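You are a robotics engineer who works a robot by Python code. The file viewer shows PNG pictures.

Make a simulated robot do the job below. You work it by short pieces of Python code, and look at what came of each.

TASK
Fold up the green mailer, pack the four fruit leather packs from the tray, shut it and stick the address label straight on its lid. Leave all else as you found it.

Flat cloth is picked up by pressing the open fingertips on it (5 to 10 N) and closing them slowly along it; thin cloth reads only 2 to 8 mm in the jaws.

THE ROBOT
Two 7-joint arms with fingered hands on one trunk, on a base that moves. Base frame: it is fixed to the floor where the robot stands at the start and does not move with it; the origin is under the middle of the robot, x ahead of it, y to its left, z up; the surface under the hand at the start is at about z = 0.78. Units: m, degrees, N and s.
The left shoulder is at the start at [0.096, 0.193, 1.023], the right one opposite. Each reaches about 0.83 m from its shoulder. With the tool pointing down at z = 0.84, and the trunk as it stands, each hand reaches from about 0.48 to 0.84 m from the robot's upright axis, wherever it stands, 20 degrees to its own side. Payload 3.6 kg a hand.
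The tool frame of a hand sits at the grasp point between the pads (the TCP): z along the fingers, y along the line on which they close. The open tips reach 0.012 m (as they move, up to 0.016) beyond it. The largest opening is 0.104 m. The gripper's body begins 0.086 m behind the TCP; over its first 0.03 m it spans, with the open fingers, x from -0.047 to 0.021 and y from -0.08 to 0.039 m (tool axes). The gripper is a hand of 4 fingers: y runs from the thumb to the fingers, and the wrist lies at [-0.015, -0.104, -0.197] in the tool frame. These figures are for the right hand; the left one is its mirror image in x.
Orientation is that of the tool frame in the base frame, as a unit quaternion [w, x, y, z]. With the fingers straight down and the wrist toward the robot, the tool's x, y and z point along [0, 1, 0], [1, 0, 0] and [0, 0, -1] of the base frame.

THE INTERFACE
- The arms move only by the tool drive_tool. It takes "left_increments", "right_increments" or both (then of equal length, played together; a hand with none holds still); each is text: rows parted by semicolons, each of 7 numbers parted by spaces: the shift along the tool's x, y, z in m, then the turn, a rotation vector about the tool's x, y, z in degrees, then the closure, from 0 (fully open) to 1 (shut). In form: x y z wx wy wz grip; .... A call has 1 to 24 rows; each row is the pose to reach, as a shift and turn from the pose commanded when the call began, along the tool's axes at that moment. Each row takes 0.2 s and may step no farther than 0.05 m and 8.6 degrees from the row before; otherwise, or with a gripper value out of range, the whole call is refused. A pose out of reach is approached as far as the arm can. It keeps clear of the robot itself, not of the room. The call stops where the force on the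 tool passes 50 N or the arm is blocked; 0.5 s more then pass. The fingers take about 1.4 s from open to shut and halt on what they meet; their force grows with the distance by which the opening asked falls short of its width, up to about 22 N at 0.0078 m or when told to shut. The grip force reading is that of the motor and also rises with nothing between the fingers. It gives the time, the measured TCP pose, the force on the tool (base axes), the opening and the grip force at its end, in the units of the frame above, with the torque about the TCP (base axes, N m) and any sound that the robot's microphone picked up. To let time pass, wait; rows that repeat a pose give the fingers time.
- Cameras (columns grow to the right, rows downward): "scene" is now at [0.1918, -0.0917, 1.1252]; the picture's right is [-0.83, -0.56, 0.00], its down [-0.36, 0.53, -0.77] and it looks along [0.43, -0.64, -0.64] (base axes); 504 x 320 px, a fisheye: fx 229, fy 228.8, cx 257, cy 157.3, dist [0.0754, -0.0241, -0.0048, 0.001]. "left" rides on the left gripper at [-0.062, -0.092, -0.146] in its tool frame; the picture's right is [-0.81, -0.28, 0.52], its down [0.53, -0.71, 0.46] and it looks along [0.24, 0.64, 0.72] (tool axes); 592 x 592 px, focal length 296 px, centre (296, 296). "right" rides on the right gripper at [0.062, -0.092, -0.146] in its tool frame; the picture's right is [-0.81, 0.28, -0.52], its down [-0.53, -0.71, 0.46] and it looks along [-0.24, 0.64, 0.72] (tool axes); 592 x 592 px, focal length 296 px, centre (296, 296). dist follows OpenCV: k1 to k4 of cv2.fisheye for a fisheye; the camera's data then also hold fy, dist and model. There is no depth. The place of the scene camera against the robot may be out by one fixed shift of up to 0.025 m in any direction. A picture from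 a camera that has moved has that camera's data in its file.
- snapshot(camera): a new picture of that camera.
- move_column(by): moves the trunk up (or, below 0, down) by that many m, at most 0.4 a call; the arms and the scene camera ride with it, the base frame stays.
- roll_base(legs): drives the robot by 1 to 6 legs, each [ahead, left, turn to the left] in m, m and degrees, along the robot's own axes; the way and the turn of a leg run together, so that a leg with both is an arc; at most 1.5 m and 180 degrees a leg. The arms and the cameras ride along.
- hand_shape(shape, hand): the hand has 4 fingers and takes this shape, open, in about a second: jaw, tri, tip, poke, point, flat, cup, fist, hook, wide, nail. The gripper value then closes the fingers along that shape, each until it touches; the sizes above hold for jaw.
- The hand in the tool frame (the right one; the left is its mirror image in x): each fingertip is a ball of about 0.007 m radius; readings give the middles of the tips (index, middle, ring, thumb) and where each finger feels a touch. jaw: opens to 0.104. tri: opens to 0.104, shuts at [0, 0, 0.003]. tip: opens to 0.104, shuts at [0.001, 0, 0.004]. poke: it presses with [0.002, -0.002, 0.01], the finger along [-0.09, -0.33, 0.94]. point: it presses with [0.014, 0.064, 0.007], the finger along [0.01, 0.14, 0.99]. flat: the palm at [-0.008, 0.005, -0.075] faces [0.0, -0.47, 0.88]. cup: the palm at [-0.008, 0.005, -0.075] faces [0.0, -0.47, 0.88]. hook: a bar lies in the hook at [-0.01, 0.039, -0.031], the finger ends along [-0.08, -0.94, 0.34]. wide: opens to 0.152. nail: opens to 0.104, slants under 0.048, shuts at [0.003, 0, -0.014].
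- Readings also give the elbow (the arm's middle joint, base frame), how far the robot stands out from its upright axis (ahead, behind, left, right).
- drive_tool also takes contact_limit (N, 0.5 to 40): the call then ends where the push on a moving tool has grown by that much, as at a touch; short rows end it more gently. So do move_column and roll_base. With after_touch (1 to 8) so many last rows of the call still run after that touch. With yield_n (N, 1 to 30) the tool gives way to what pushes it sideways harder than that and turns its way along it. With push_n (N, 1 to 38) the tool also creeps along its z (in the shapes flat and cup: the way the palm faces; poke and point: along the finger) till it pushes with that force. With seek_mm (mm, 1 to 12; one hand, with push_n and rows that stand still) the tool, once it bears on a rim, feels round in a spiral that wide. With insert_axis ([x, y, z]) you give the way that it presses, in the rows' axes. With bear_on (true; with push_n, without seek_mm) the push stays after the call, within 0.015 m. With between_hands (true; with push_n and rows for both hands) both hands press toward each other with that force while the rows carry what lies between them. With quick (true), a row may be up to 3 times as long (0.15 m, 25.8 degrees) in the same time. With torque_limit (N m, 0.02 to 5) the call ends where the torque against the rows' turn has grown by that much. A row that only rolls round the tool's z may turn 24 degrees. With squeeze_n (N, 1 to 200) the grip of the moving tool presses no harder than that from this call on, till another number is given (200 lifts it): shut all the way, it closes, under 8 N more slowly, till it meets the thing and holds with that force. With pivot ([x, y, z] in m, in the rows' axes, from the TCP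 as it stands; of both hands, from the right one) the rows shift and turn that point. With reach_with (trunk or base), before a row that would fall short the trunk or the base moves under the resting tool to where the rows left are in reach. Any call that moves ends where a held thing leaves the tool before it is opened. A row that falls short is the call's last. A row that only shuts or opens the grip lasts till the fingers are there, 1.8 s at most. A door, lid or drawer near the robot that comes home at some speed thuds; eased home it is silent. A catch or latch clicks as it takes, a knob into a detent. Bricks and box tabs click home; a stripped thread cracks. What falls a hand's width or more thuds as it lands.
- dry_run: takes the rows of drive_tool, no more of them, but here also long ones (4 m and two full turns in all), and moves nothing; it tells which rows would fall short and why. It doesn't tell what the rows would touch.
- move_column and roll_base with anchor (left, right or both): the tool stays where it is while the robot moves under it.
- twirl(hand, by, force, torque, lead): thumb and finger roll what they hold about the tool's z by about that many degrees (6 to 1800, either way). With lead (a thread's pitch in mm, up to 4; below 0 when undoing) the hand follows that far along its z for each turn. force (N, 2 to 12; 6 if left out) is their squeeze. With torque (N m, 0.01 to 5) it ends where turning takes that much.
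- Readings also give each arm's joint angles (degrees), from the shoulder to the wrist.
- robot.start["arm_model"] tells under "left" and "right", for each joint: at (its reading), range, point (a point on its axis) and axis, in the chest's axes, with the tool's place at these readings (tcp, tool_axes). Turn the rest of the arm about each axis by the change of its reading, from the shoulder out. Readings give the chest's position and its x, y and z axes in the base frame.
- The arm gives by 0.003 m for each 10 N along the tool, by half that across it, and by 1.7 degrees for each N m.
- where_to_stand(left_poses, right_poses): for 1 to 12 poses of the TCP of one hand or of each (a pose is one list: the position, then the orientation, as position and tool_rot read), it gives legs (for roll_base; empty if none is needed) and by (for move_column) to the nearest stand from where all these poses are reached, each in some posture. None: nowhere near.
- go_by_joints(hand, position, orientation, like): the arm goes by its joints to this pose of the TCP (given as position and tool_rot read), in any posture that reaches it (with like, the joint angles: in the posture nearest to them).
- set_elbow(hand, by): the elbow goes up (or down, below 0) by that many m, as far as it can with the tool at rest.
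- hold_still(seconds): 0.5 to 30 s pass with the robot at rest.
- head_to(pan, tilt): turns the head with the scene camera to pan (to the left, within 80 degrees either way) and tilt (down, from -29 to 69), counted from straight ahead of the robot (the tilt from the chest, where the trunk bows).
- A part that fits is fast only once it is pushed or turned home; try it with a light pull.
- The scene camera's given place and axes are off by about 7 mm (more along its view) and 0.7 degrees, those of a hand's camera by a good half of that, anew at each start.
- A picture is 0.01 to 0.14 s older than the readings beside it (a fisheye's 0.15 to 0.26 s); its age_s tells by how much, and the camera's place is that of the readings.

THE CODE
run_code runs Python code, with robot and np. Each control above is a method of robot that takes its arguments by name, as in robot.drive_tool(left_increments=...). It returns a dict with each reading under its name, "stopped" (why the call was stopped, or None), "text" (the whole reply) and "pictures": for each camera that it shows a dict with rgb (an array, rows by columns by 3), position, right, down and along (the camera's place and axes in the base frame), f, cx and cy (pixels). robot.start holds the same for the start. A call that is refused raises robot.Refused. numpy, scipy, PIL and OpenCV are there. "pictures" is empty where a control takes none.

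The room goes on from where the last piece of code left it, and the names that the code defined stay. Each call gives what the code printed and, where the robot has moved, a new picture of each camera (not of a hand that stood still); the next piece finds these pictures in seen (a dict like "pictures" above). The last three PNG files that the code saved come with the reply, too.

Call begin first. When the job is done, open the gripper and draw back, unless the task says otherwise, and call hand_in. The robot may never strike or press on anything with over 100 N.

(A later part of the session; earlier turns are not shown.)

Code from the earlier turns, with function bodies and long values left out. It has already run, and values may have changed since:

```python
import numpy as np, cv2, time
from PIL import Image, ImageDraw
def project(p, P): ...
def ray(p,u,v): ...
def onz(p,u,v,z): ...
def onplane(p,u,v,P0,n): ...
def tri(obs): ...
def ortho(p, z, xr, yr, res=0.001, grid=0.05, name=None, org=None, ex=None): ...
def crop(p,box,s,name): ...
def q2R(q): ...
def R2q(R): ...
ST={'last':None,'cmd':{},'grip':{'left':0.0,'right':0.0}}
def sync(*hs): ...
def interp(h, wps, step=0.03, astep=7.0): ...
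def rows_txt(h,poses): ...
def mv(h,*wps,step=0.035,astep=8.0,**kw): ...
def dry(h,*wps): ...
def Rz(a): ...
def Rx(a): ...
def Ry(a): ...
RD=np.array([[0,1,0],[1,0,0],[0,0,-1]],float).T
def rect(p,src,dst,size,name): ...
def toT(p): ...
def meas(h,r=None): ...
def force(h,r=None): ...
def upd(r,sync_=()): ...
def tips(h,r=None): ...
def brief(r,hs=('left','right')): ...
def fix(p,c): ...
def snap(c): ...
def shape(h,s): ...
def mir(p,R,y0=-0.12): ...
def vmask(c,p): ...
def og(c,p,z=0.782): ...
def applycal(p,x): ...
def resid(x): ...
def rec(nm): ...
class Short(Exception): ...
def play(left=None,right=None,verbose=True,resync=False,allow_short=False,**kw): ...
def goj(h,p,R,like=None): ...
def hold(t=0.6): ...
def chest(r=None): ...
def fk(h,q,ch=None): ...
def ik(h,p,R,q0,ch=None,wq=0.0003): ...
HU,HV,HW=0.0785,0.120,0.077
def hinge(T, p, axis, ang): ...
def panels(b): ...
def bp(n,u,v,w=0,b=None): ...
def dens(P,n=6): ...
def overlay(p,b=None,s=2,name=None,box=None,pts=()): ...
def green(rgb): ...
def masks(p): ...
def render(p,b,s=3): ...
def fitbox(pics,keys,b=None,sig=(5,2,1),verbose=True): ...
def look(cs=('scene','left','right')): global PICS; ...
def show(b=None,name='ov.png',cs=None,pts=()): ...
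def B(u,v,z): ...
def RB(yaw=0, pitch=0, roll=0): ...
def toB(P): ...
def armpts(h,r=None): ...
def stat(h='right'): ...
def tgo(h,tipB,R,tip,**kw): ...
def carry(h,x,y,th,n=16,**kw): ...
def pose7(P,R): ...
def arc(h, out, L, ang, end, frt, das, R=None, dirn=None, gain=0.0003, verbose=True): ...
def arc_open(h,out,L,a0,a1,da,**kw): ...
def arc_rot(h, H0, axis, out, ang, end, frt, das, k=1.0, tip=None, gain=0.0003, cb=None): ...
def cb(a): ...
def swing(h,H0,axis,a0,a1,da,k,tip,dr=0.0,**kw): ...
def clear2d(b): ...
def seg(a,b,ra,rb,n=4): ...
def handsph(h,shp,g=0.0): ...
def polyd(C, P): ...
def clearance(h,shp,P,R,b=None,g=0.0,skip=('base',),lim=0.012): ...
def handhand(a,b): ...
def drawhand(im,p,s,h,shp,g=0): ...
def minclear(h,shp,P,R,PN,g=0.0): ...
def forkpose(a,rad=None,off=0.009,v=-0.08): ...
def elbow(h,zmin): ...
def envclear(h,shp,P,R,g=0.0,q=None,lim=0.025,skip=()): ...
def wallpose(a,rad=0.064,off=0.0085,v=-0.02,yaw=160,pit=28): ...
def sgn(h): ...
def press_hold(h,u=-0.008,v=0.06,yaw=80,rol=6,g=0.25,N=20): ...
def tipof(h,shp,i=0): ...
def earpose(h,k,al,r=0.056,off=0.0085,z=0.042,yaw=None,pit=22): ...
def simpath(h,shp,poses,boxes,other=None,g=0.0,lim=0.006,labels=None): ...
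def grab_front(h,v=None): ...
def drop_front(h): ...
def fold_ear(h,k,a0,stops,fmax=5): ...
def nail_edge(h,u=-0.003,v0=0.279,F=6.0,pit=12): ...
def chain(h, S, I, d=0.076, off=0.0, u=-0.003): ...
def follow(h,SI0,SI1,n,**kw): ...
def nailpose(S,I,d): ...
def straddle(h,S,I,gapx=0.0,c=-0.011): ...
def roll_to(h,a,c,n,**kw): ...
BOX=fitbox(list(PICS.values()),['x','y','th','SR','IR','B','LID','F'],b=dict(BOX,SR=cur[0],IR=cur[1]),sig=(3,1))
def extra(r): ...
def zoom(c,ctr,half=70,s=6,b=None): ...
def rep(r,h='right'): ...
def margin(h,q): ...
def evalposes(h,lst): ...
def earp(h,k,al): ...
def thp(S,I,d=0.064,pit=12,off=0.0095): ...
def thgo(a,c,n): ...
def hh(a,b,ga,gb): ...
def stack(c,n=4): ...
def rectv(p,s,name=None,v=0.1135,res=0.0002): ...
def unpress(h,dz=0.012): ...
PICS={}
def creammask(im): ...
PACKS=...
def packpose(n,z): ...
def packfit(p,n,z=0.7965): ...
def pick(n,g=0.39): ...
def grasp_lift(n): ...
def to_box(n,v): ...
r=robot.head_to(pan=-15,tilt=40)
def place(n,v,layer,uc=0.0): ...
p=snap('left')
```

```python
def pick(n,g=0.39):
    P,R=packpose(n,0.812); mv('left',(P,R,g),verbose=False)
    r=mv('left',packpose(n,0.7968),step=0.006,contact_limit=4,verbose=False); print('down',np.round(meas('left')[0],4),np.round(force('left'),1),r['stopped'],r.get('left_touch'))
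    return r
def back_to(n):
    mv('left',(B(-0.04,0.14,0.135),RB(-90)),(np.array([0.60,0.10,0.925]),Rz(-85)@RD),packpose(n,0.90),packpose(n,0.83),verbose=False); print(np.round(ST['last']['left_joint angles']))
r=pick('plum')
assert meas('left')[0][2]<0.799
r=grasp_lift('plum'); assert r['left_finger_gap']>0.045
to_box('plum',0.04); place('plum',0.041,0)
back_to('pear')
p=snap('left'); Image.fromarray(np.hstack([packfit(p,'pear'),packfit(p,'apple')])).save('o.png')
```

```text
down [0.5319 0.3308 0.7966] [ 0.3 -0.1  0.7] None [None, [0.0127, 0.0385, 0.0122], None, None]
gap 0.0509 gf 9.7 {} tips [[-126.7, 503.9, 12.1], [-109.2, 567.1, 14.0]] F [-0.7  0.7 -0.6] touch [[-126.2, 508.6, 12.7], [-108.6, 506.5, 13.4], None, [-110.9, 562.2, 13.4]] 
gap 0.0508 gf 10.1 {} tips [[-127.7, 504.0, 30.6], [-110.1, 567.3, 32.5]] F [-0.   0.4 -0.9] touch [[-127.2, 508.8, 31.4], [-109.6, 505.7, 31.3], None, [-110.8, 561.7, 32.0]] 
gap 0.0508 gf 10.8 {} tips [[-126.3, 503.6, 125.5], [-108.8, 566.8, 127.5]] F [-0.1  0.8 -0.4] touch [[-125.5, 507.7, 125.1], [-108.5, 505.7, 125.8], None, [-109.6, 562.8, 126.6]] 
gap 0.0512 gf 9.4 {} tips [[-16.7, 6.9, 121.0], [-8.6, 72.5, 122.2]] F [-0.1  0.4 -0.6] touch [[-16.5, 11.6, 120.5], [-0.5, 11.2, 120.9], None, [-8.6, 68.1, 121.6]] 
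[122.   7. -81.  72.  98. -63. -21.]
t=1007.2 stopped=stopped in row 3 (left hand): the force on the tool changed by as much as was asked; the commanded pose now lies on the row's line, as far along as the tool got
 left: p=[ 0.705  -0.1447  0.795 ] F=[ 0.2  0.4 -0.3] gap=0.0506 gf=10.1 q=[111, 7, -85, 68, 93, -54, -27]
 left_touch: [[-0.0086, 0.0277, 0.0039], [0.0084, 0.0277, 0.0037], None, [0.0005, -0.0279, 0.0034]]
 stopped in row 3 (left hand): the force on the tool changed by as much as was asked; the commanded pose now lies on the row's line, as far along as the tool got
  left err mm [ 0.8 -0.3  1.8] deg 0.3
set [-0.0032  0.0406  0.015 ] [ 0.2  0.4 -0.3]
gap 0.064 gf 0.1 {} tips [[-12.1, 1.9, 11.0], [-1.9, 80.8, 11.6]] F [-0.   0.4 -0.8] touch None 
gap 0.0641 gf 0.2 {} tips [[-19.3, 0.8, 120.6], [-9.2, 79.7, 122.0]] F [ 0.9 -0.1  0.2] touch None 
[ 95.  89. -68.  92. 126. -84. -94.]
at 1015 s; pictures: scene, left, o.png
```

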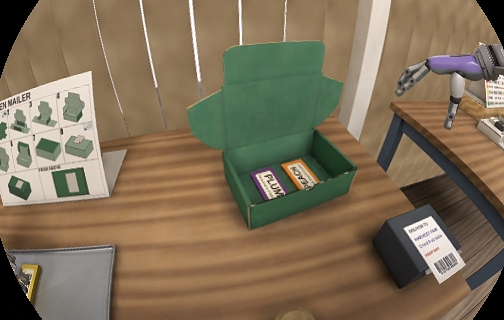

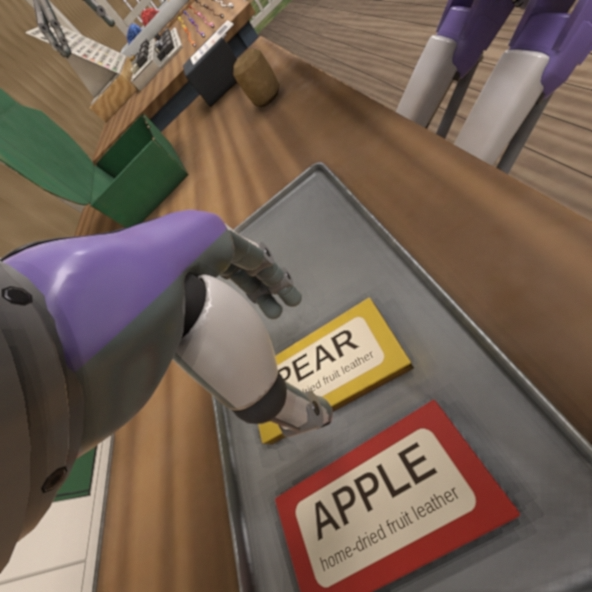

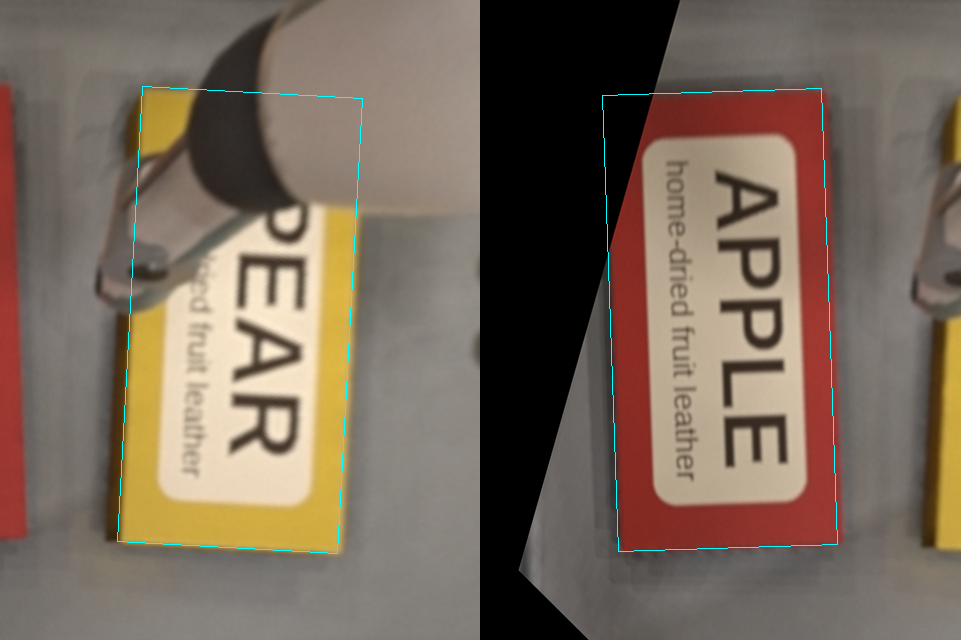

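```python
PACKS['apple']=(0.5385,0.4968,2.0,-0.004)
r=pick('pear')
assert meas('left')[0][2]<0.799
r=grasp_lift('pear'); assert r['left_finger_gap']>0.045
to_box('pear',-0.04); place('pear',-0.04,1)
back_to('apple')
p=snap('left'); Image.fromarray(packfit(p,'apple')).save('o.png')
```

```text
down [0.5327 0.4143 0.799 ] [ 0.8 -1.1 -1.1] None None
Traceback (most recent call last):
  File "code155", line 3, in <module>
    assert meas('left')[0][2]<0.799
           ^^^^^^^^^^^^^^^^^^^^^^^^
AssertionError
at 1019 s; pictures: scene, left
```

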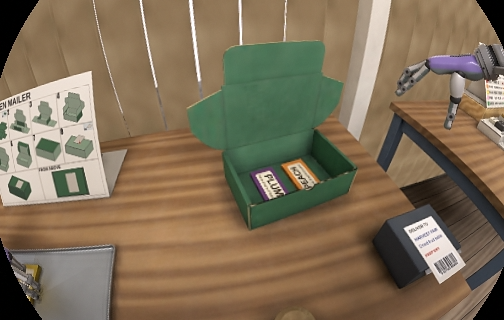

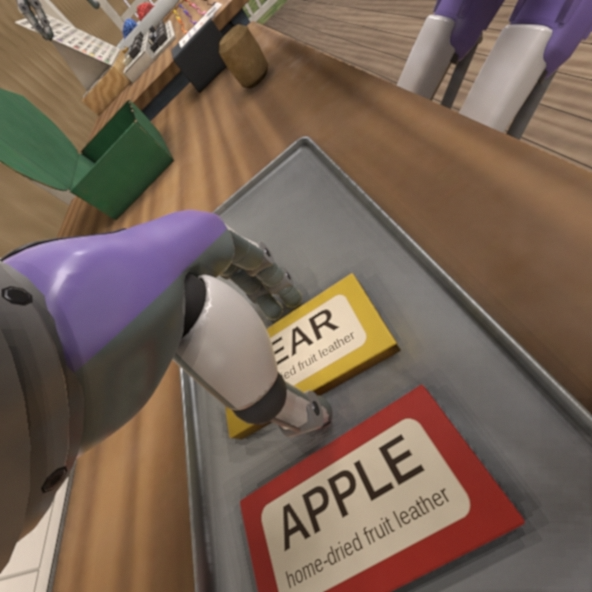

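```python
r=grasp_lift('pear'); assert r['left_finger_gap']>0.045
to_box('pear',-0.04); place('pear',-0.04,1)
back_to('apple')
p=snap('left'); Image.fromarray(packfit(p,'apple')).save('o.png')
```

```text
gap 0.051 gf 9.3 {} tips [[-116.1, 586.8, 15.2], [-96.0, 649.2, 16.8]] F [-1.9  0.4  0.4] touch [[-116.3, 591.3, 14.8], [-98.4, 588.0, 15.8], None, [-96.7, 644.5, 16.3]] 
gap 0.0507 gf 9.4 {} tips [[-116.3, 586.8, 33.5], [-96.1, 650.4, 34.6]] F [ 0.4 -0.8 -0.5] touch [[-116.2, 590.9, 33.2], [-99.2, 587.7, 33.4], None, [-96.5, 644.8, 34.6]] 
gap 0.0507 gf 9.8 {} tips [[-117.3, 586.4, 129.9], [-97.1, 650.0, 131.0]] F [0.5 0.1 0. ] touch [[-116.8, 590.8, 130.3], [-99.7, 588.4, 129.4], None, [-97.5, 644.1, 130.6]] 
gap 0.05 gf 10.2 {} tips [[-17.2, -72.6, 119.3], [-7.0, -7.8, 120.7]] F [-0.1  0.3 -0.5] touch [[-17.7, -68.1, 119.1], [0.5, -68.2, 119.5], None, [-7.8, -12.1, 119.6]] 
[122. -10. -80.  48.  98. -63. -28.]
t=1032.8 stopped=stopped in row 3 (left hand): the force on the tool changed by as much as was asked; the commanded pose now lies on the row's line, as far along as the tool got
 left: p=[ 0.7166 -0.2259  0.811 ] F=[-0.2  0.7 -0.4] gap=0.0501 gf=10.7 q=[114, -12, -86, 44, 98, -55, -34]
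 left_touch: [[-0.0092, 0.0278, 0.0041], [0.0084, 0.0284, 0.0043], None, [-0.0005, -0.0284, 0.0036]]
 stopped in row 3 (left hand): the force on the tool changed by as much as was asked; the commanded pose now lies on the row's line, as far along as the tool got
  left err mm [ 1.9 -1.2  4.8] deg 0.4
set [-0.0023 -0.0414  0.031 ] [-0.2  0.7 -0.4]
gap 0.0644 gf 0.0 {} tips [[-11.0, -79.7, 26.6], [-2.5, -1.7, 28.2]] F [ 0.4 -0.4 -0.5] touch None 
gap 0.0644 gf 0.1 {} tips [[-19.8, -77.2, 120.9], [-11.1, 0.8, 122.1]] F [0.4 0.2 0.2] touch None 
[  98.   88.  -73.   73.  128.  -91. -105.]
at 1042 s; pictures: scene, left, o.png
```

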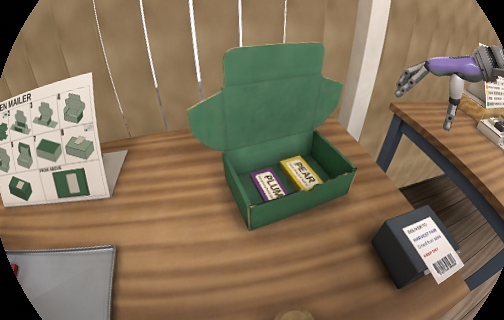

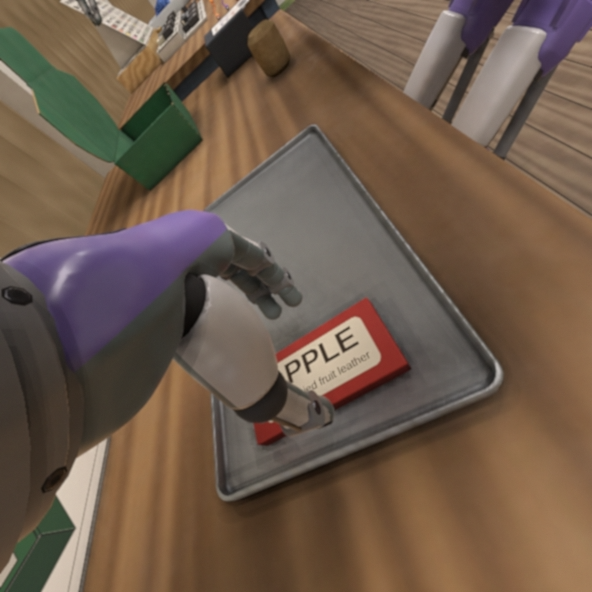

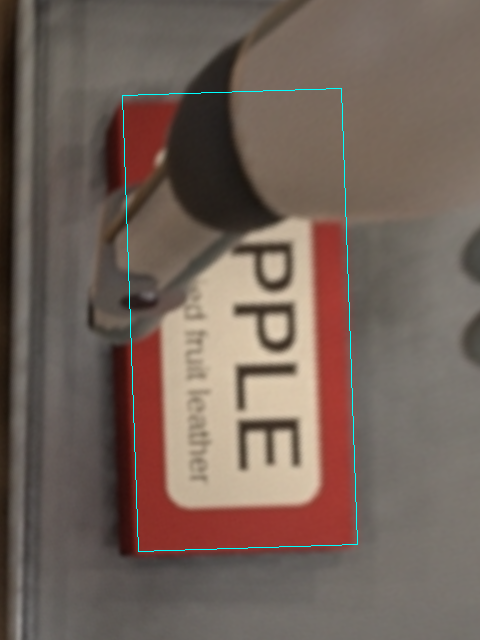

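```python
r=pick('apple')
assert meas('left')[0][2]<0.801
r=grasp_lift('apple'); assert r['left_finger_gap']>0.045
to_box('apple',0.04); place('apple',0.041,1)
mv('left',(B(-0.05,0.17,0.15),RB(-85,5)),verbose=False)
look(); b=fitbox(list(PICS.values()),['x','y','th','LID','TK','DL','DR'],sig=(4,2,1.2)); BOX.update(b); show(b)
```

```text
down [0.531  0.4973 0.7972] [-0.4  1.4  0.5] None None
gap 0.0509 gf 10.3 {} tips [[-104.8, 668.4, 12.9], [-90.0, 733.6, 13.7]] F [-0.4 -1.1  0.1] touch [[-104.1, 672.5, 13.2], [-86.2, 670.8, 13.1], None, [-89.9, 727.7, 13.3]] 
gap 0.0504 gf 10.1 {} tips [[-103.7, 670.3, 30.1], [-89.2, 734.8, 31.1]] F [-0.9 -0.5 -0.4] touch [[-103.5, 675.5, 30.5], [-85.0, 673.3, 30.4], None, [-89.3, 729.6, 30.4]] 
gap 0.0504 gf 10.1 {} tips [[-103.6, 669.9, 125.6], [-89.1, 734.4, 126.5]] F [-0.6  0.4 -0.1] touch [[-103.0, 674.9, 125.8], [-84.8, 673.8, 125.9], None, [-89.0, 729.9, 126.4]] 
gap 0.0503 gf 9.7 {} tips [[-18.9, 7.3, 122.1], [-10.1, 72.9, 123.0]] F [-0.5  0.6 -1.3] touch [[-18.5, 12.2, 122.0], [-0.7, 11.8, 121.9], None, [-9.7, 68.1, 122.8]] 
[118.   7. -77.  71.  94. -65. -21.]
t=1057.7 stopped=stopped in row 3 (left hand): the force on the tool changed by as much as was asked; the commanded pose now lies on the row's line, as far along as the tool got
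 left: p=[ 0.7037 -0.1444  0.8071] F=[-1.1 -0.   1.3] gap=0.0505 gf=9.9 q=[110, 7, -81, 69, 90, -58, -26]
 left_touch: [[-0.0093, 0.0268, 0.0036], [0.0085, 0.0265, 0.004], None, [0.0002, -0.0292, 0.0033]]
 stopped in row 3 (left hand): the force on the tool changed by as much as was asked; the commanded pose now lies on the row's line, as far along as the tool got
  left err mm [-0.5 -0.   0.9] deg 0.3
set [-0.0045  0.0411  0.0271] [-1.1 -0.   1.3]
gap 0.0626 gf 0.0 {} tips [[-13.5, 3.5, 23.0], [-4.0, 81.6, 23.7]] F [ 0.3 -0.7  0.6] touch None 
gap 0.0626 gf 0.0 {} tips [[-17.3, 4.3, 121.6], [-7.7, 82.4, 123.0]] F [-0.  -0.7  0.6] touch None 
fit {'x': np.float64(0.7129), 'y': np.float64(-0.1841), 'th': 7.4, 'LID': 2.5, 'TK': -0.1, 'DL': -0.3, 'DR': 1.2} cost 2571.1
at 1063 s; pictures: scene, left, ov.png
```

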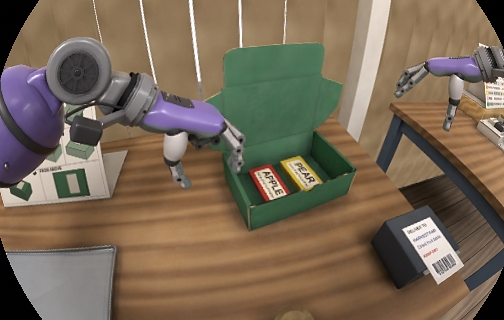

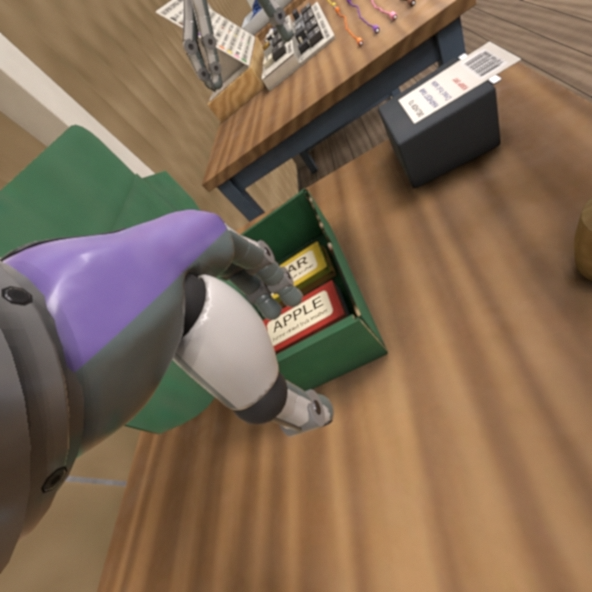

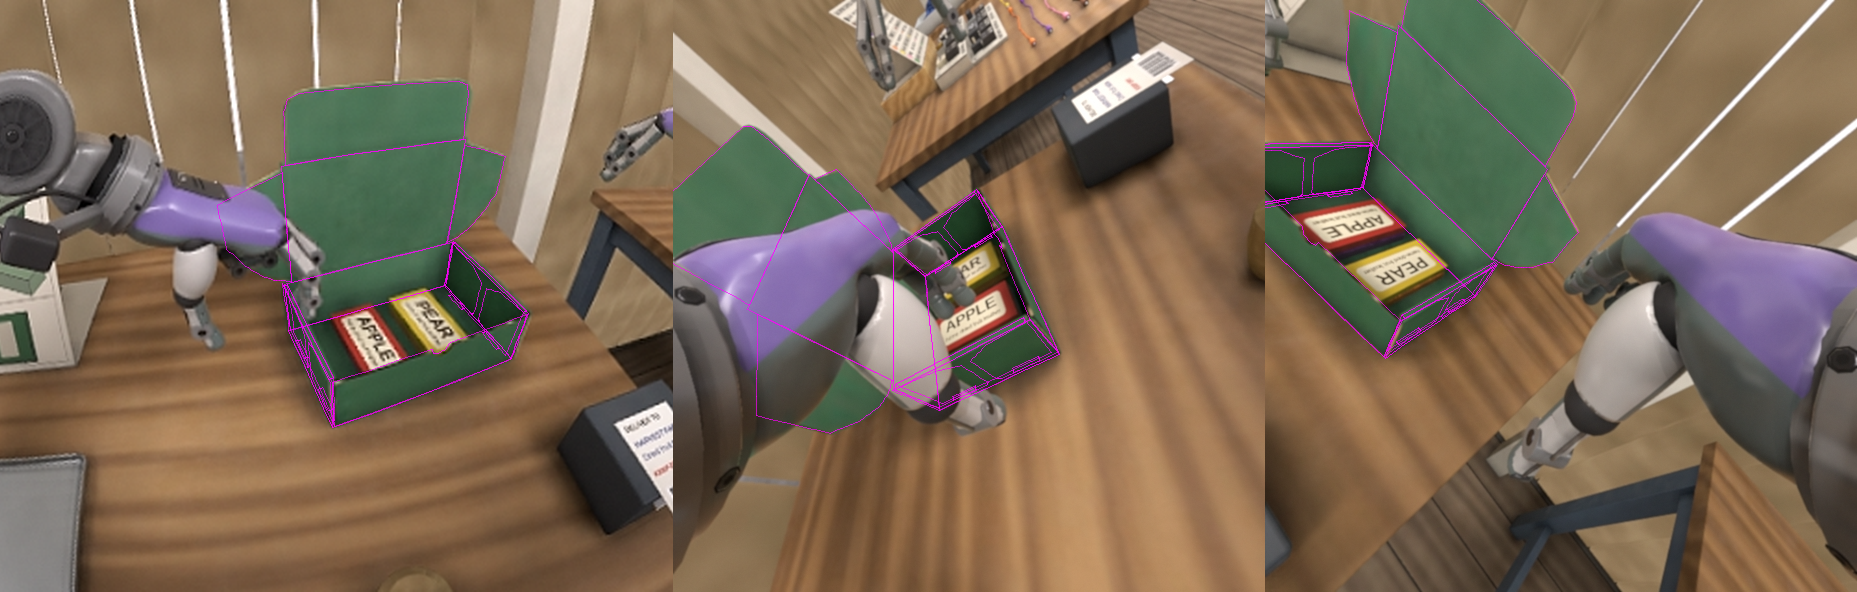

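```python
mv('left',(np.array([0.58,0.16,0.97]),Rz(-60)@Ry(-10)@RD,0.0),verbose=False)
mv('right',(np.array([0.64,-0.36,1.0]),Rz(25)@Ry(-10)@RD,0.0),verbose=False)
r=robot.roll_base(legs=[[0.03,-0.17,0]]); upd(r,('left','right')); print(r['stopped'],r['robot x, y, heading'],chest()[0])
r=robot.head_to(pan=0,tilt=33); upd(r)
look(); b=fitbox(list(PICS.values()),['x','y','th','LID','TK','DL','DR'],sig=(4,2,1.2)); BOX.update(b); show(b)
L0=HU+HW
def flapt(h,a,l=0.05,d=0.045,lid=0,off=0.0085):
    s=sgn(h); n='DL' if h=='left' else 'DR'
    return bp(n,L0+l,s*(0.109+d),-off,dict(BOX,**{n:a,'LID':lid}))
def flapp(h,a,lid=0,yaw=68,pit=45,**kw):
    R=RB(-sgn(h)*yaw,pit); return flapt(h,a,lid=lid,**kw)-R@tipof(h,'point'),R
for h in ('left','right'):
    n='DL' if h=='left' else 'DR'
    A=[(-10,2,76),(10,6,76),(30,14,74),(50,12,72),(70,8,72),(90,4,72),(112,2,72)]
    print(h); simpath(h,'point',[flapp(h,a,lid,yaw) for a,lid,yaw in A],[dict(BOX,**{n:max(a,0),'LID':lid}) for a,lid,yaw in A],labels=A,lim=0.01)
    print([envclear(h,'point',*flapp(h,a,lid,yaw),q=ik(h,*flapp(h,a,lid,yaw),ST['last'][h+'_joint angles'])[0],lim=0.06,skip=('table',)) for a,lid,yaw in A])
```

```text
None [0.1054, -0.2282, -22.5] [ 0.24961273 -0.17066873  1.0874    ]
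fit {'x': np.float64(0.7136), 'y': np.float64(-0.1847), 'th': 7.2, 'LID': 2.4, 'TK': 0.8, 'DL': -1.1, 'DR': -0.4} cost 2840.4
left
(-10, 2, 76) [76, 47, -34, 72, 134, -62, -80] 0.0 {'DL': (5, [-11, 58, -32])} {'card': (-4, 53)} 
(10, 6, 76) [72, 50, -32, 78, 136, -60, -80] 0.0 {'DL': (2, [-14, 61, 0])} {} 
(30, 14, 74) [65, 54, -30, 87, 137, -53, -79] 0.0 {'DL': (2, [-14, 61, 0])} {} 
(50, 12, 72) [61, 57, -30, 93, 137, -47, -78] 0.0 {'DL': (2, [-14, 61, 0])} {} 
(70, 8, 72) [60, 57, -30, 96, 136, -45, -77] 0.0 {'DL': (2, [-14, 61, 0])} {} 
(90, 4, 72) [61, 56, -32, 98, 134, -42, -75] 0.0 {'DL': (2, [-14, 61, 0])} {} 
(112, 2, 72) [63, 55, -34, 99, 132, -40, -73] 0.0 {'DL': (2, [-14, 61, 0])} {} 
[{'tray': (57, 59), 'card': (-4, 53)}, {'tray': (56, 59), 'card': (15, 53)}, {'tray': (51, 58), 'card': (45, 53)}, {'tray': (48, 58)}, {'tray': (48, 58)}, {'tray': (47, 58)}, {'tray': (46, 58)}]
right
(-10, 2, 76) [105, 25, -39, 12, 125, -97, -101] 0.007 {'DR': (5, [11, 58, -32])} {} 
(10, 6, 76) [105, 25, -39, 11, 125, -100, -102] 0.001 {'DR': (2, [14, 61, 0])} {} 
(30, 14, 74) [89, 37, -34, 44, 130, -88, -90] 0.0 {'DR': (2, [14, 61, 0])} {} 
(50, 12, 72) [82, 41, -33, 57, 132, -81, -86] 0.0 {'DR': (1, [14, 61, 0])} {} 
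(70, 8, 72) [79, 42, -32, 62, 132, -78, -84] 0.0 {'DR': (2, [14, 61, 0])} {} 
(90, 4, 72) [78, 42, -32, 67, 132, -75, -82] 0.0 {'DR': (1, [14, 61, 0])} {} 
(112, 2, 72) [78, 42, -33, 69, 131, -72, -81] 0.0 {'DR': (2, [14, 61, 0])} {} 
[{}, {}, {}, {}, {}, {}, {}]
at 1072 s; pictures: scene, right, left, ov.png
```

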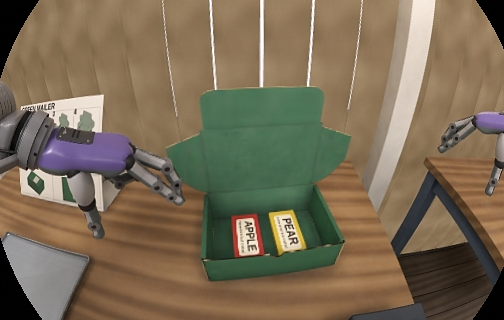

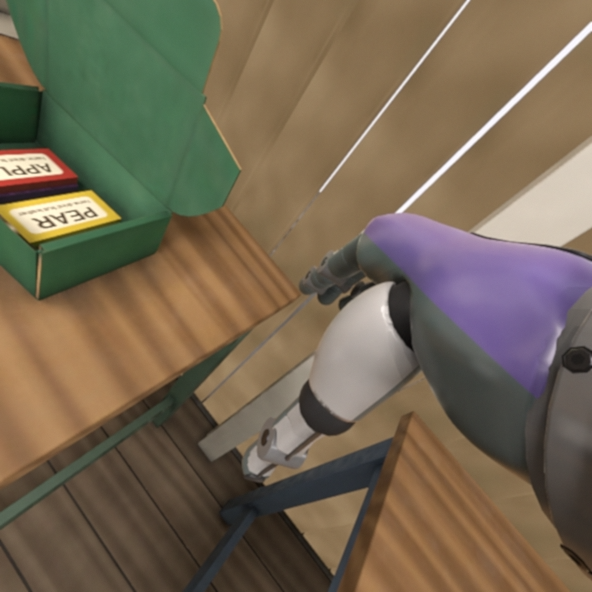

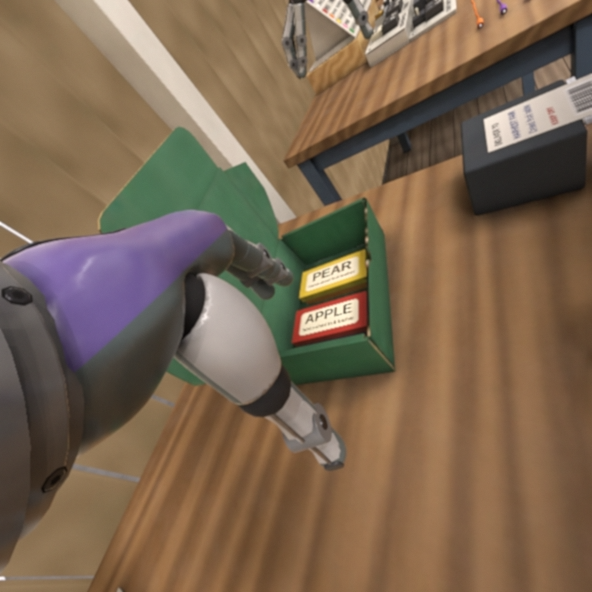

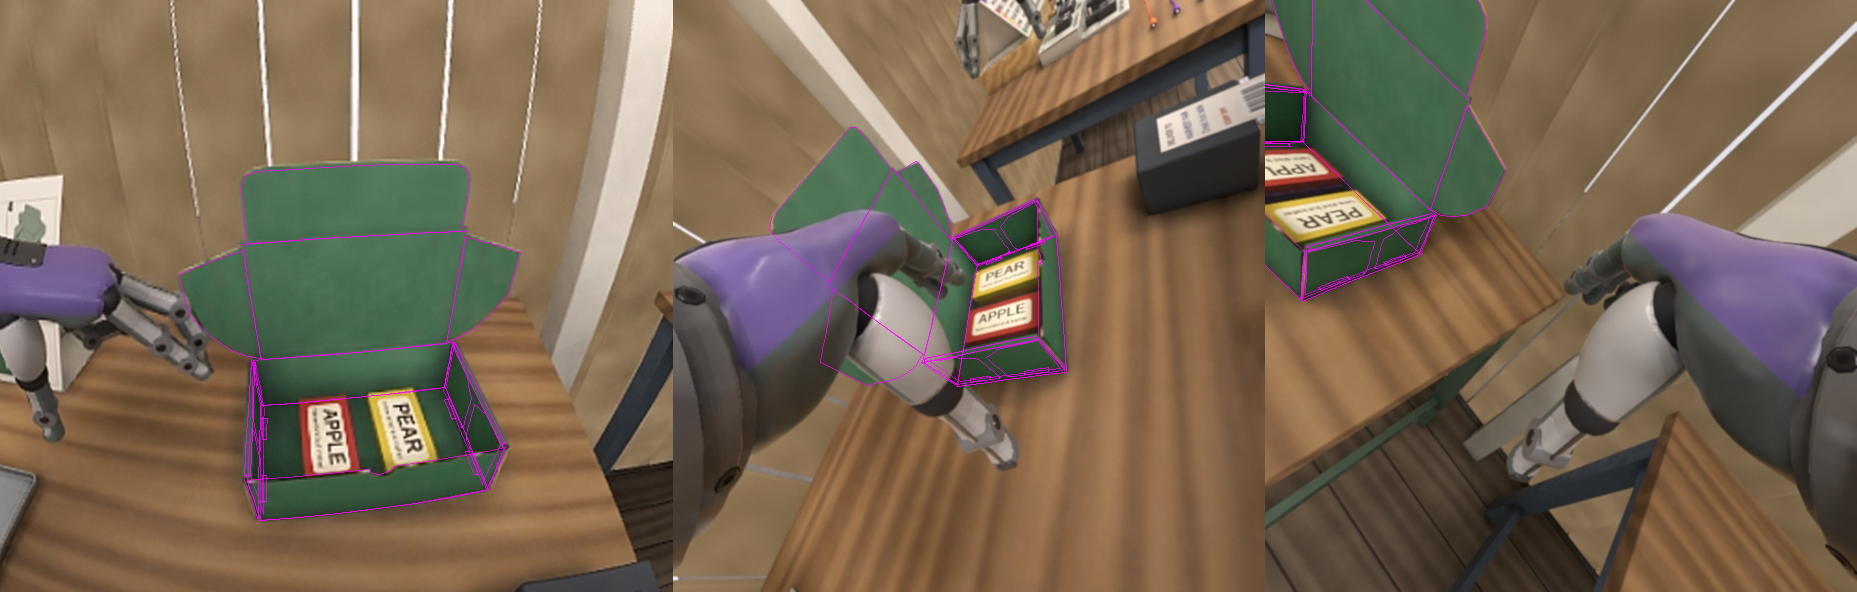

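```python
def fl(h,a):
    lid=float(np.interp(a,[-20,0,30,50,90,120],[2,2,13,12,4,2])); yaw=float(np.interp(a,[0,50,90],[64,66,72]))-(0 if h=='left' else 5)
    return flapp(h,a,lid,yaw,pit=38,l=0.052,d=0.047)+(0,),lid
for h in ('left','right'):
    n='DL' if h=='left' else 'DR'
    A=[-25,-15,0,10,30,50,70,90,112]
    print(h); simpath(h,'point',[fl(h,a)[0][:2] for a in A],[dict(BOX,**{n:max(a,0),'LID':fl(h,a)[1]}) for a in A],labels=A,lim=0.01)
    print([envclear(h,'point',*fl(h,a)[0][:2],q=ik(h,*fl(h,a)[0][:2],ST['last'][h+'_joint angles'])[0],lim=0.06,skip=('table',)) for a in A])
def holdpose(h,u=-0.022,rol=12):
    s=sgn(h); return B(u,s*0.043,0.012),RB(-s*90,0)@Ry(s*rol)
for h in ('right','left'):
    P,R=holdpose(h); o='left' if h=='right' else 'right'
    q=ik(h,P,R,ST['last'][h+'_joint angles']); print(h,np.round(q[0]),clearance(h,'jaw',P,R,dict(BOX,LID=20),g=0.3,lim=0.03),[hh((h,'jaw',P,R),(o,'point')+fl(o,a)[0][:2],0.3,0) for a in (70,112)],envclear(h,'jaw',P,R,g=0.3,q=q[0],lim=0.06,skip=('table',)))
    C_,r_=handsph(h,'jaw',0.3); Cb=np.array([toB(x) for x in P+C_@R.T]); m=Cb[:,2]-r_<0.032; print(np.round(np.c_[Cb[m],r_[m]]*1000).astype(int).tolist())
ortho(PICS['scene'],0.809,(-0.09,0.09),(-0.13,0.13),res=0.0003,grid=0.02,name='o.png',org=(BOX['x'],BOX['y']),ex=(np.cos(np.radians(BOX['th'])),np.sin(np.radians(BOX['th']))))
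```

```text
left
-25 [75, 57, -40, 89, 126, -42, -64] 0.0 {'DL': (7, [-17, 31, -27])} {} 
-15 [74, 58, -39, 91, 127, -41, -64] 0.0 {'DL': (5, [-11, 58, -32])} {} 
0 [72, 60, -39, 93, 128, -40, -64] 0.0 {'DL': (-6, [-11, 58, -32])} {} 
10 [70, 62, -38, 96, 129, -39, -65] 0.0 {'DL': (-1, [-11, 58, -32])} {} 
30 [66, 65, -36, 101, 131, -37, -66] 0.0 {'DL': (1, [-14, 61, 0])} {} 
50 [64, 66, -37, 103, 131, -36, -66] 0.0 {'DL': (2, [-14, 61, 0])} {} 
70 [66, 64, -38, 103, 130, -38, -66] 0.0 {'DL': (2, [-14, 61, 0])} {} 
90 [69, 61, -39, 101, 129, -41, -65] 0.0 {'DL': (1, [-14, 61, 0])} {} 
112 [71, 59, -42, 102, 126, -39, -62] 0.0 {'DL': (1, [-14, 61, 0])} {} 
[{'card': (34, 53)}, {'card': (41, 53)}, {'card': (53, 53)}, {}, {}, {}, {}, {}, {}]
right
-25 [88, 43, -41, 61, 127, -64, -76] 0.0 {'DR': (4, [17, 31, -27])} {} 
-15 [87, 45, -40, 63, 128, -64, -76] 0.0 {'DR': (2, [10, 50, -45])} {} 
0 [85, 47, -40, 66, 129, -63, -75] 0.0 {'DR': (-8, [11, 58, -32])} {} 
10 [83, 49, -39, 69, 129, -63, -75] 0.0 {'DR': (-3, [11, 58, -32])} {} 
30 [79, 52, -38, 75, 131, -61, -75] 0.0 {'DR': (1, [14, 61, 0])} {} 
50 [77, 54, -37, 79, 132, -60, -75] 0.0 {'DR': (2, [14, 61, 0])} {} 
70 [77, 53, -38, 79, 132, -62, -75] 0.0 {'DR': (2, [14, 61, 0])} {} 
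90 [79, 51, -39, 78, 131, -64, -75] 0.0 {'DR': (1, [14, 61, 0])} {} 
112 [79, 50, -40, 81, 130, -61, -73] 0.0 {'DR': (2, [14, 61, 0])} {} 
[{}, {}, {}, {}, {}, {}, {}, {}, {}]
right [101.  43. -75. 100.  93. -58. -52.] {'F': (23, [4, 32, -78]), 'FR': (21, [0, -41, -48]), 'SR': (23, [0, -41, -48]), 'rollR': (22, [0, -35, -63]), 'IR': (18, [0, -41, -48]), 'DR': (30, [-15, -104, -197])} [0.131, 0.1] {}
[[-32, 4, 34, 8], [-30, 3, 25, 8], [-28, 2, 17, 8], [-25, 0, 8, 7], [-16, 4, 37, 8], [-14, 3, 28, 8], [-12, 2, 20, 8], [-11, 0, 11, 7], [3, 3, 32, 8], [5, 2, 24, 8], [7, 0, 15, 7], [-28, -86, 39, 10], [-26, -87, 30, 10], [-26, -87, 30, 9], [-24, -87, 20, 8], [-22, -86, 10, 7]]
left [103.  41. -80. 109.  75. -52. -21.] {'F': (23, [-4, 32, -78]), 'FL': (21, [0, -41, -48]), 'SL': (23, [0, -41, -48]), 'rollL': (22, [0, -35, -63]), 'IL': (18, [0, -41, -48])} [0.131, 0.1] {}
[[-32, -4, 34, 8], [-30, -3, 25, 8], [-28, -2, 17, 8], [-25, 0, 8, 7], [-16, -4, 37, 8], [-14, -3, 28, 8], [-12, -2, 20, 8], [-11, 0, 11, 7], [3, -3, 32, 8], [5, -2, 24, 8], [7, 0, 15, 7], [-28, 86, 39, 10], [-26, 87, 30, 10], [-26, 87, 30, 9], [-24, 87, 20, 8], [-22, 86, 10, 7]]
at 1072 s; pictures: o.png
```

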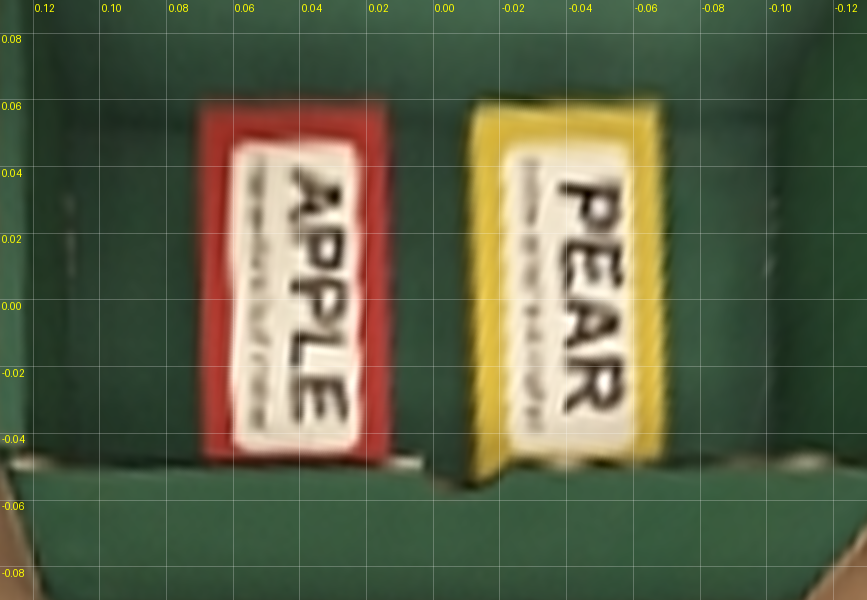

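```python
def do_hold(h,N=20):
    s=sgn(h); P,R=B(-0.022,s*0.0445,0.012),RB(-s*90,0)@Ry(s*11); g=0.3
    mv(h,(B(-0.06,s*0.10,0.17),R,g),(P+[-0.008,0,0.11],R,g),(P+[0,0,0.04],R,g),verbose=False); stat(h)
    r=mv(h,(P+[0,0,0.006],R,g),step=0.01,contact_limit=4,verbose=False); stat(h); sync(h)
    assert toB(meas(h)[0])[2]<0.022
    P,R=ST['cmd'][h]; mv(h,*[(P,R)]*10,push_n=N,bear_on=True,verbose=False); stat(h)
do_hold('right')
elbow('right',0.98)
shape('left','point'); sync('left')
ev=Rz(BOX['th'])@[0,1,0]; eu=Rz(BOX['th'])@[1,0,0]
P0,R0,_=fl('left',-20)[0]
app=[(P0+ev*0.05-eu*0.09+[0,0,0.02],R0,0),(P0+ev*0.05-eu*0.02,R0,0),(P0+ev*0.04,R0,0),(P0,R0,0)]
pl=interp('left',app,0.03,7)
simpath('left','point',[p[:2] for p in pl],[BOX]*len(pl),lim=0.02)
q=ST['last']['left_joint angles']
print([envclear('left','point',*a[:2],q=ik('left',*a[:2],q)[0],lim=0.06,skip=('table',)) for a in app])
```

```text
tips [[-27.9, -0.7, 46.4], [-22.1, -88.4, 50.0]] F [-0.7  0.7 -0.1] touch None 
tips [[-26.8, -1.0, 12.5], [-21.0, -88.7, 15.9]] F [-0.8 -1.4  0.5] touch [None, [-11.7, 17.7, 26.3], None, None] 
tips [[-26.7, -1.9, 11.8], [-20.7, -87.9, 12.3]] F [-4.3 -2.9 21.1] touch [[-29.7, 2.6, 3.7], None, None, [-22.9, -93.0, 4.4]] 
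right arm [[0.494, -0.552, 0.982], [0.572, -0.495, 0.979], [0.69, -0.34, 0.99]] [100  43 -72  99  94 -60 -53]
0 [108, 82, -63, 128, 108, -49, -18] 0.0 {} {} 
1 [103, 85, -65, 124, 116, -40, -31] 0.0 {} {} 
2 [98, 86, -67, 120, 128, -34, -47] 0.0 {} {} 
3 [92, 86, -67, 115, 145, -31, -68] 0.0 {} {} 
4 [85, 84, -65, 108, 163, -32, -89] 0.0 {} {} 
5 [86, 80, -66, 103, 160, -34, -87] 0.0 {} {} 
6 [88, 75, -66, 96, 158, -36, -86] 0.0 {} {} 
7 [90, 71, -67, 90, 157, -39, -86] 0.0 {} {} 
8 [92, 67, -68, 86, 154, -40, -84] 0.0 {} {} 
9 [93, 66, -69, 88, 153, -36, -82] 0.0 {'DL': (13, [-12, 59, -24])} {} 
10 [95, 64, -70, 89, 151, -33, -80] 0.0 {'DL': (6, [-10, 50, -45])} {} 
[{}, {'card': (50, 11)}, {'card': (36, 1)}, {'card': (37, 53)}]
at 1084 s; pictures: scene, right, left
```

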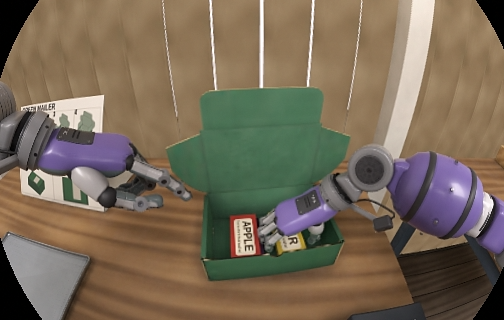

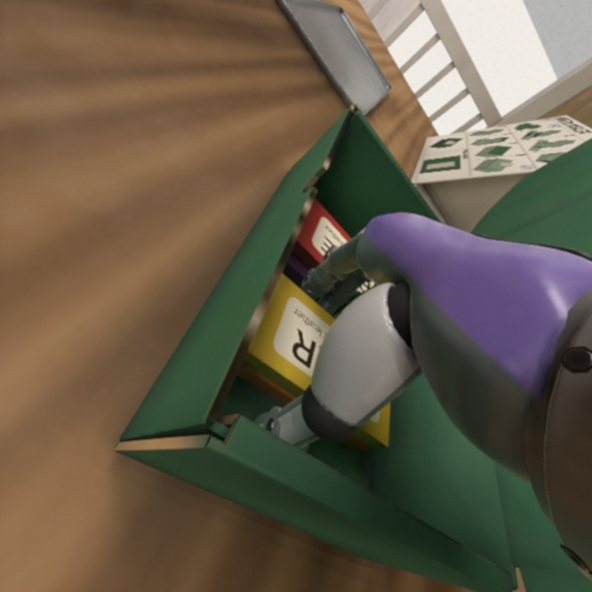

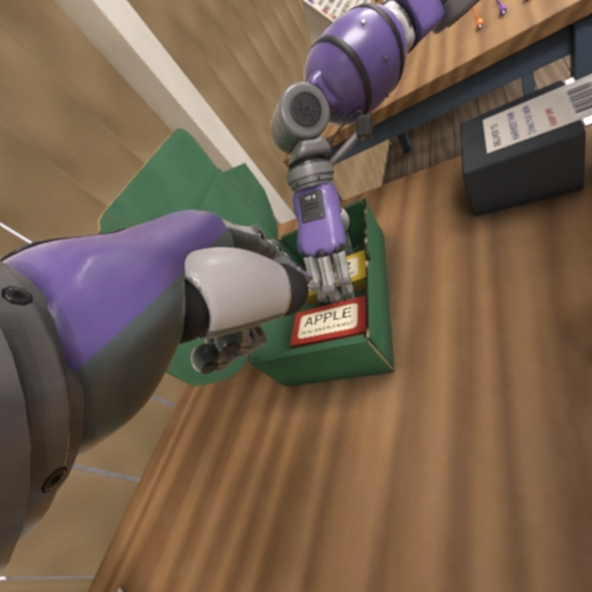

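```python
T0=P0+R0@tipof('left','point')
def tp(T,yaw,pit,h='left'):
    R=RB(-sgn(h)*yaw,pit); return (T-R@tipof(h,'point'),R,0)
app=[tp(T0+ev*0.04-eu*0.09+[0,0,0.02],62,24),tp(T0+ev*0.04-eu*0.02,63,33),tp(T0+ev*0.03,64,38),(P0,R0,0)]
pl=interp('left',app,0.03,7)
print([clearance('left','point',*p[:2],lim=0.012) for p in pl])
play(left=pl,verbose=False); stat('left'); print(np.round(ST['last']['left_joint angles']),np.round(armpts('left')[3:6],3).tolist())
def fold_flap(h,a0,stops,fmax=7):
    cur=a0
    for a1 in stops:
        play(**{h:[fl(h,a)[0] for a in np.linspace(cur,a1,int(abs(a1-cur)/6)+2)[1:]]},verbose=False); print(a1,end=' '); stat(h); cur=a1
        if np.linalg.norm(force(h))>fmax: print('JAM'); return cur,False
    return cur,True
cur,ok=fold_flap('left',-20,[0,15,32,50])
look(); b=fitbox(list(PICS.values()),['LID','DL'],b=dict(BOX,LID=12,DL=cur),sig=(4,2,1.2)); show(b)
```

```text
[{}, {}, {}, {}, {}, {}, {}, {}, {}, {'DL': (6, [-10, 50, -45])}]
tips [[103.9, 149.6, 130.1], [82.7, 185.3, 131.3]] F [0.6 0.1 0.5] touch None 
[ 86.  62. -57.  88. 140. -37. -73.] [[0.408, 0.286, 0.983], [0.503, 0.278, 0.97], [0.685, 0.205, 0.963]]
0 tips [[89.6, 153.8, 131.4], [68.4, 189.6, 132.6]] F [ 0.3 -0.6 -0.5] touch [[72.1, 178.4, 153.5], None, None, None] 
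15 tips [[72.3, 156.7, 129.3], [50.9, 192.4, 130.3]] F [ 0.9  0.5 -0.5] touch [[55.1, 179.5, 148.3], None, None, None] 
32 tips [[55.2, 153.5, 123.8], [33.6, 188.5, 125.7]] F [2.3 0.5 0.8] touch [[50.2, 151.2, 123.2], None, None, None] 
50 tips [[42.8, 148.8, 121.9], [21.5, 182.8, 123.8]] F [ 3.8  2.6 -0.4] touch [[40.4, 141.1, 120.3], None, None, None] 
fit {'LID': 18.6, 'DL': 41.9} cost 5613.3
at 1091 s; pictures: scene, right, left, ov.png
```

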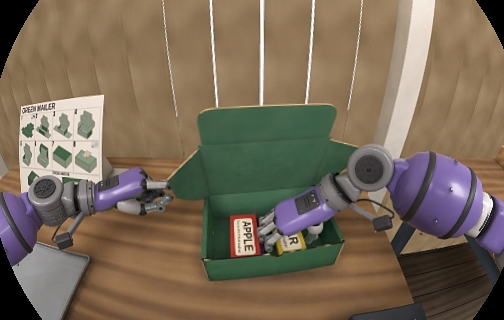

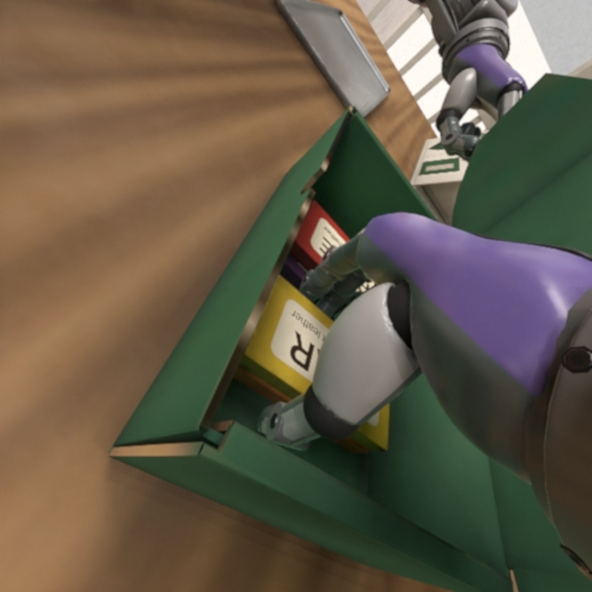

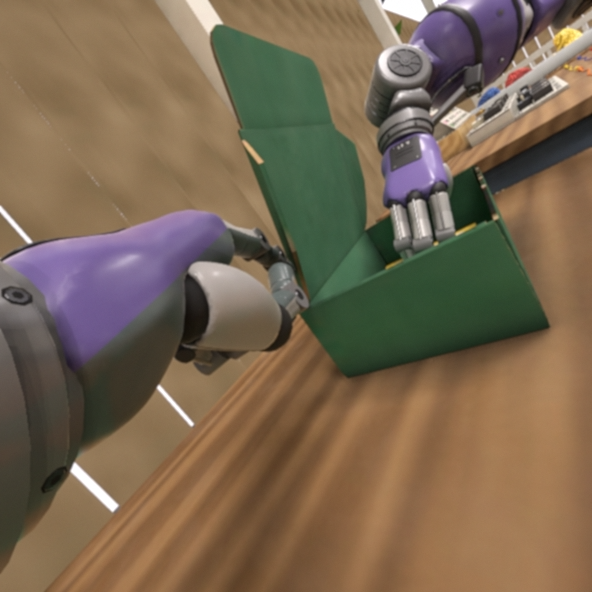

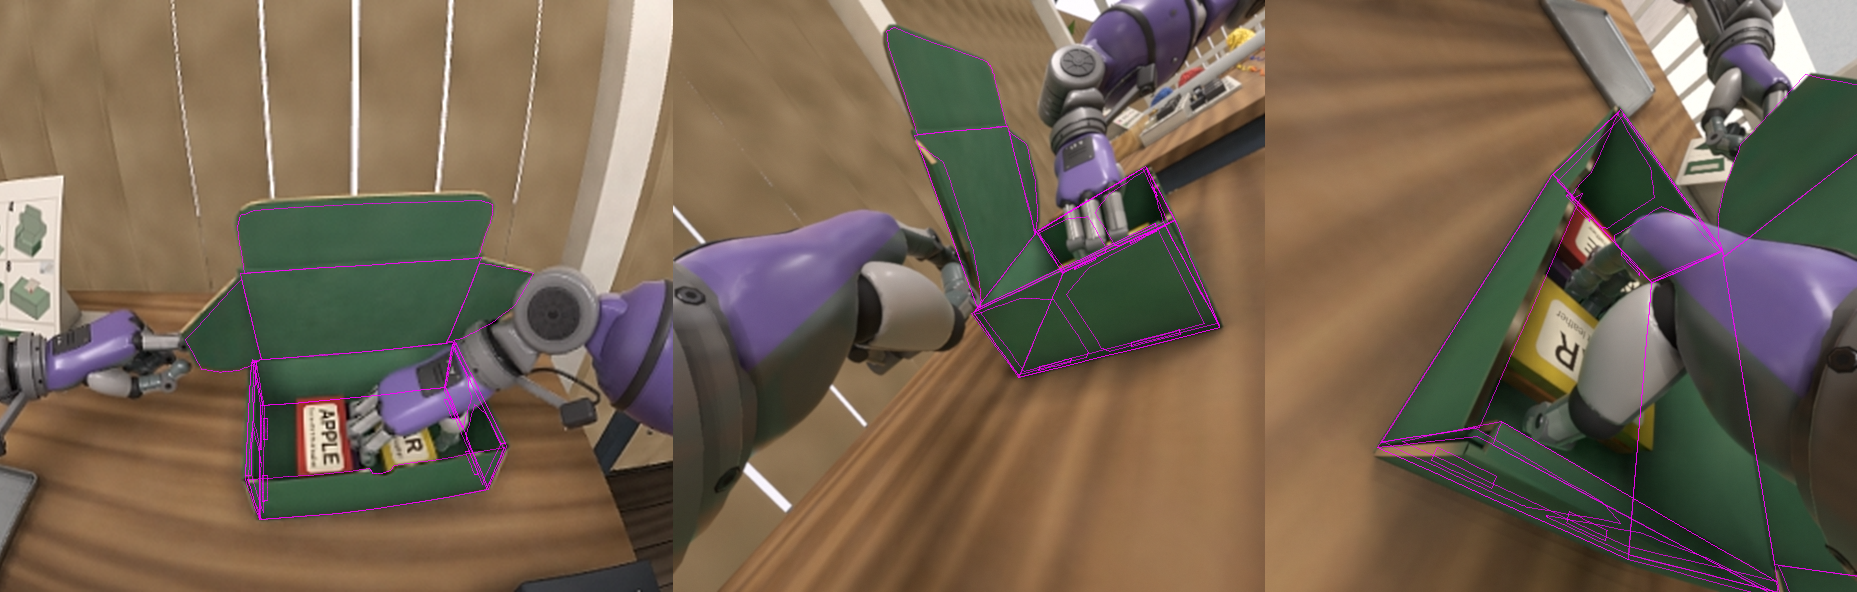

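```python
cur,ok=fold_flap('left',cur,[65,80,95,106])
look(); b1=fitbox(list(PICS.values()),['LID','DL'],b=dict(BOX,LID=4,DL=cur),sig=(3,1.5)); show(b1,'ov1.png')
if ok:
    cur,ok=fold_flap('left',cur,[55])
look(); b=fitbox(list(PICS.values()),['LID','DL'],b=dict(BOX,LID=4,DL=72),sig=(3,1.5)); show(b)
```

```text
65 tips [[36.2, 136.6, 121.3], [18.3, 173.3, 124.5]] F [ 2.2  3.4 -1. ] touch [[35.3, 129.3, 121.4], None, None, None] 
80 tips [[33.0, 125.9, 124.2], [15.3, 162.7, 125.8]] F [ 2.5  3.6 -0.3] touch [[30.7, 116.7, 124.5], None, None, None] 
95 tips [[32.2, 113.7, 124.8], [15.5, 150.9, 126.3]] F [ 0.3  2.5 -1.5] touch [[31.4, 104.1, 124.5], None, None, None] 
106 tips [[30.9, 105.2, 127.1], [14.5, 142.4, 129.8]] F [-0.4  2.4  0.6] touch [[36.4, 99.1, 125.9], None, None, None] 
fit {'LID': 11.5, 'DL': 113.9} cost 5502.0
55 tips [[40.6, 142.8, 123.1], [19.6, 178.4, 124.3]] F [ 1.  -1.  -0.6] touch None 
fit {'LID': 8.7, 'DL': 73.8} cost 5341.2
at 1098 s; pictures: scene, left, ov1.png, ov.png
```

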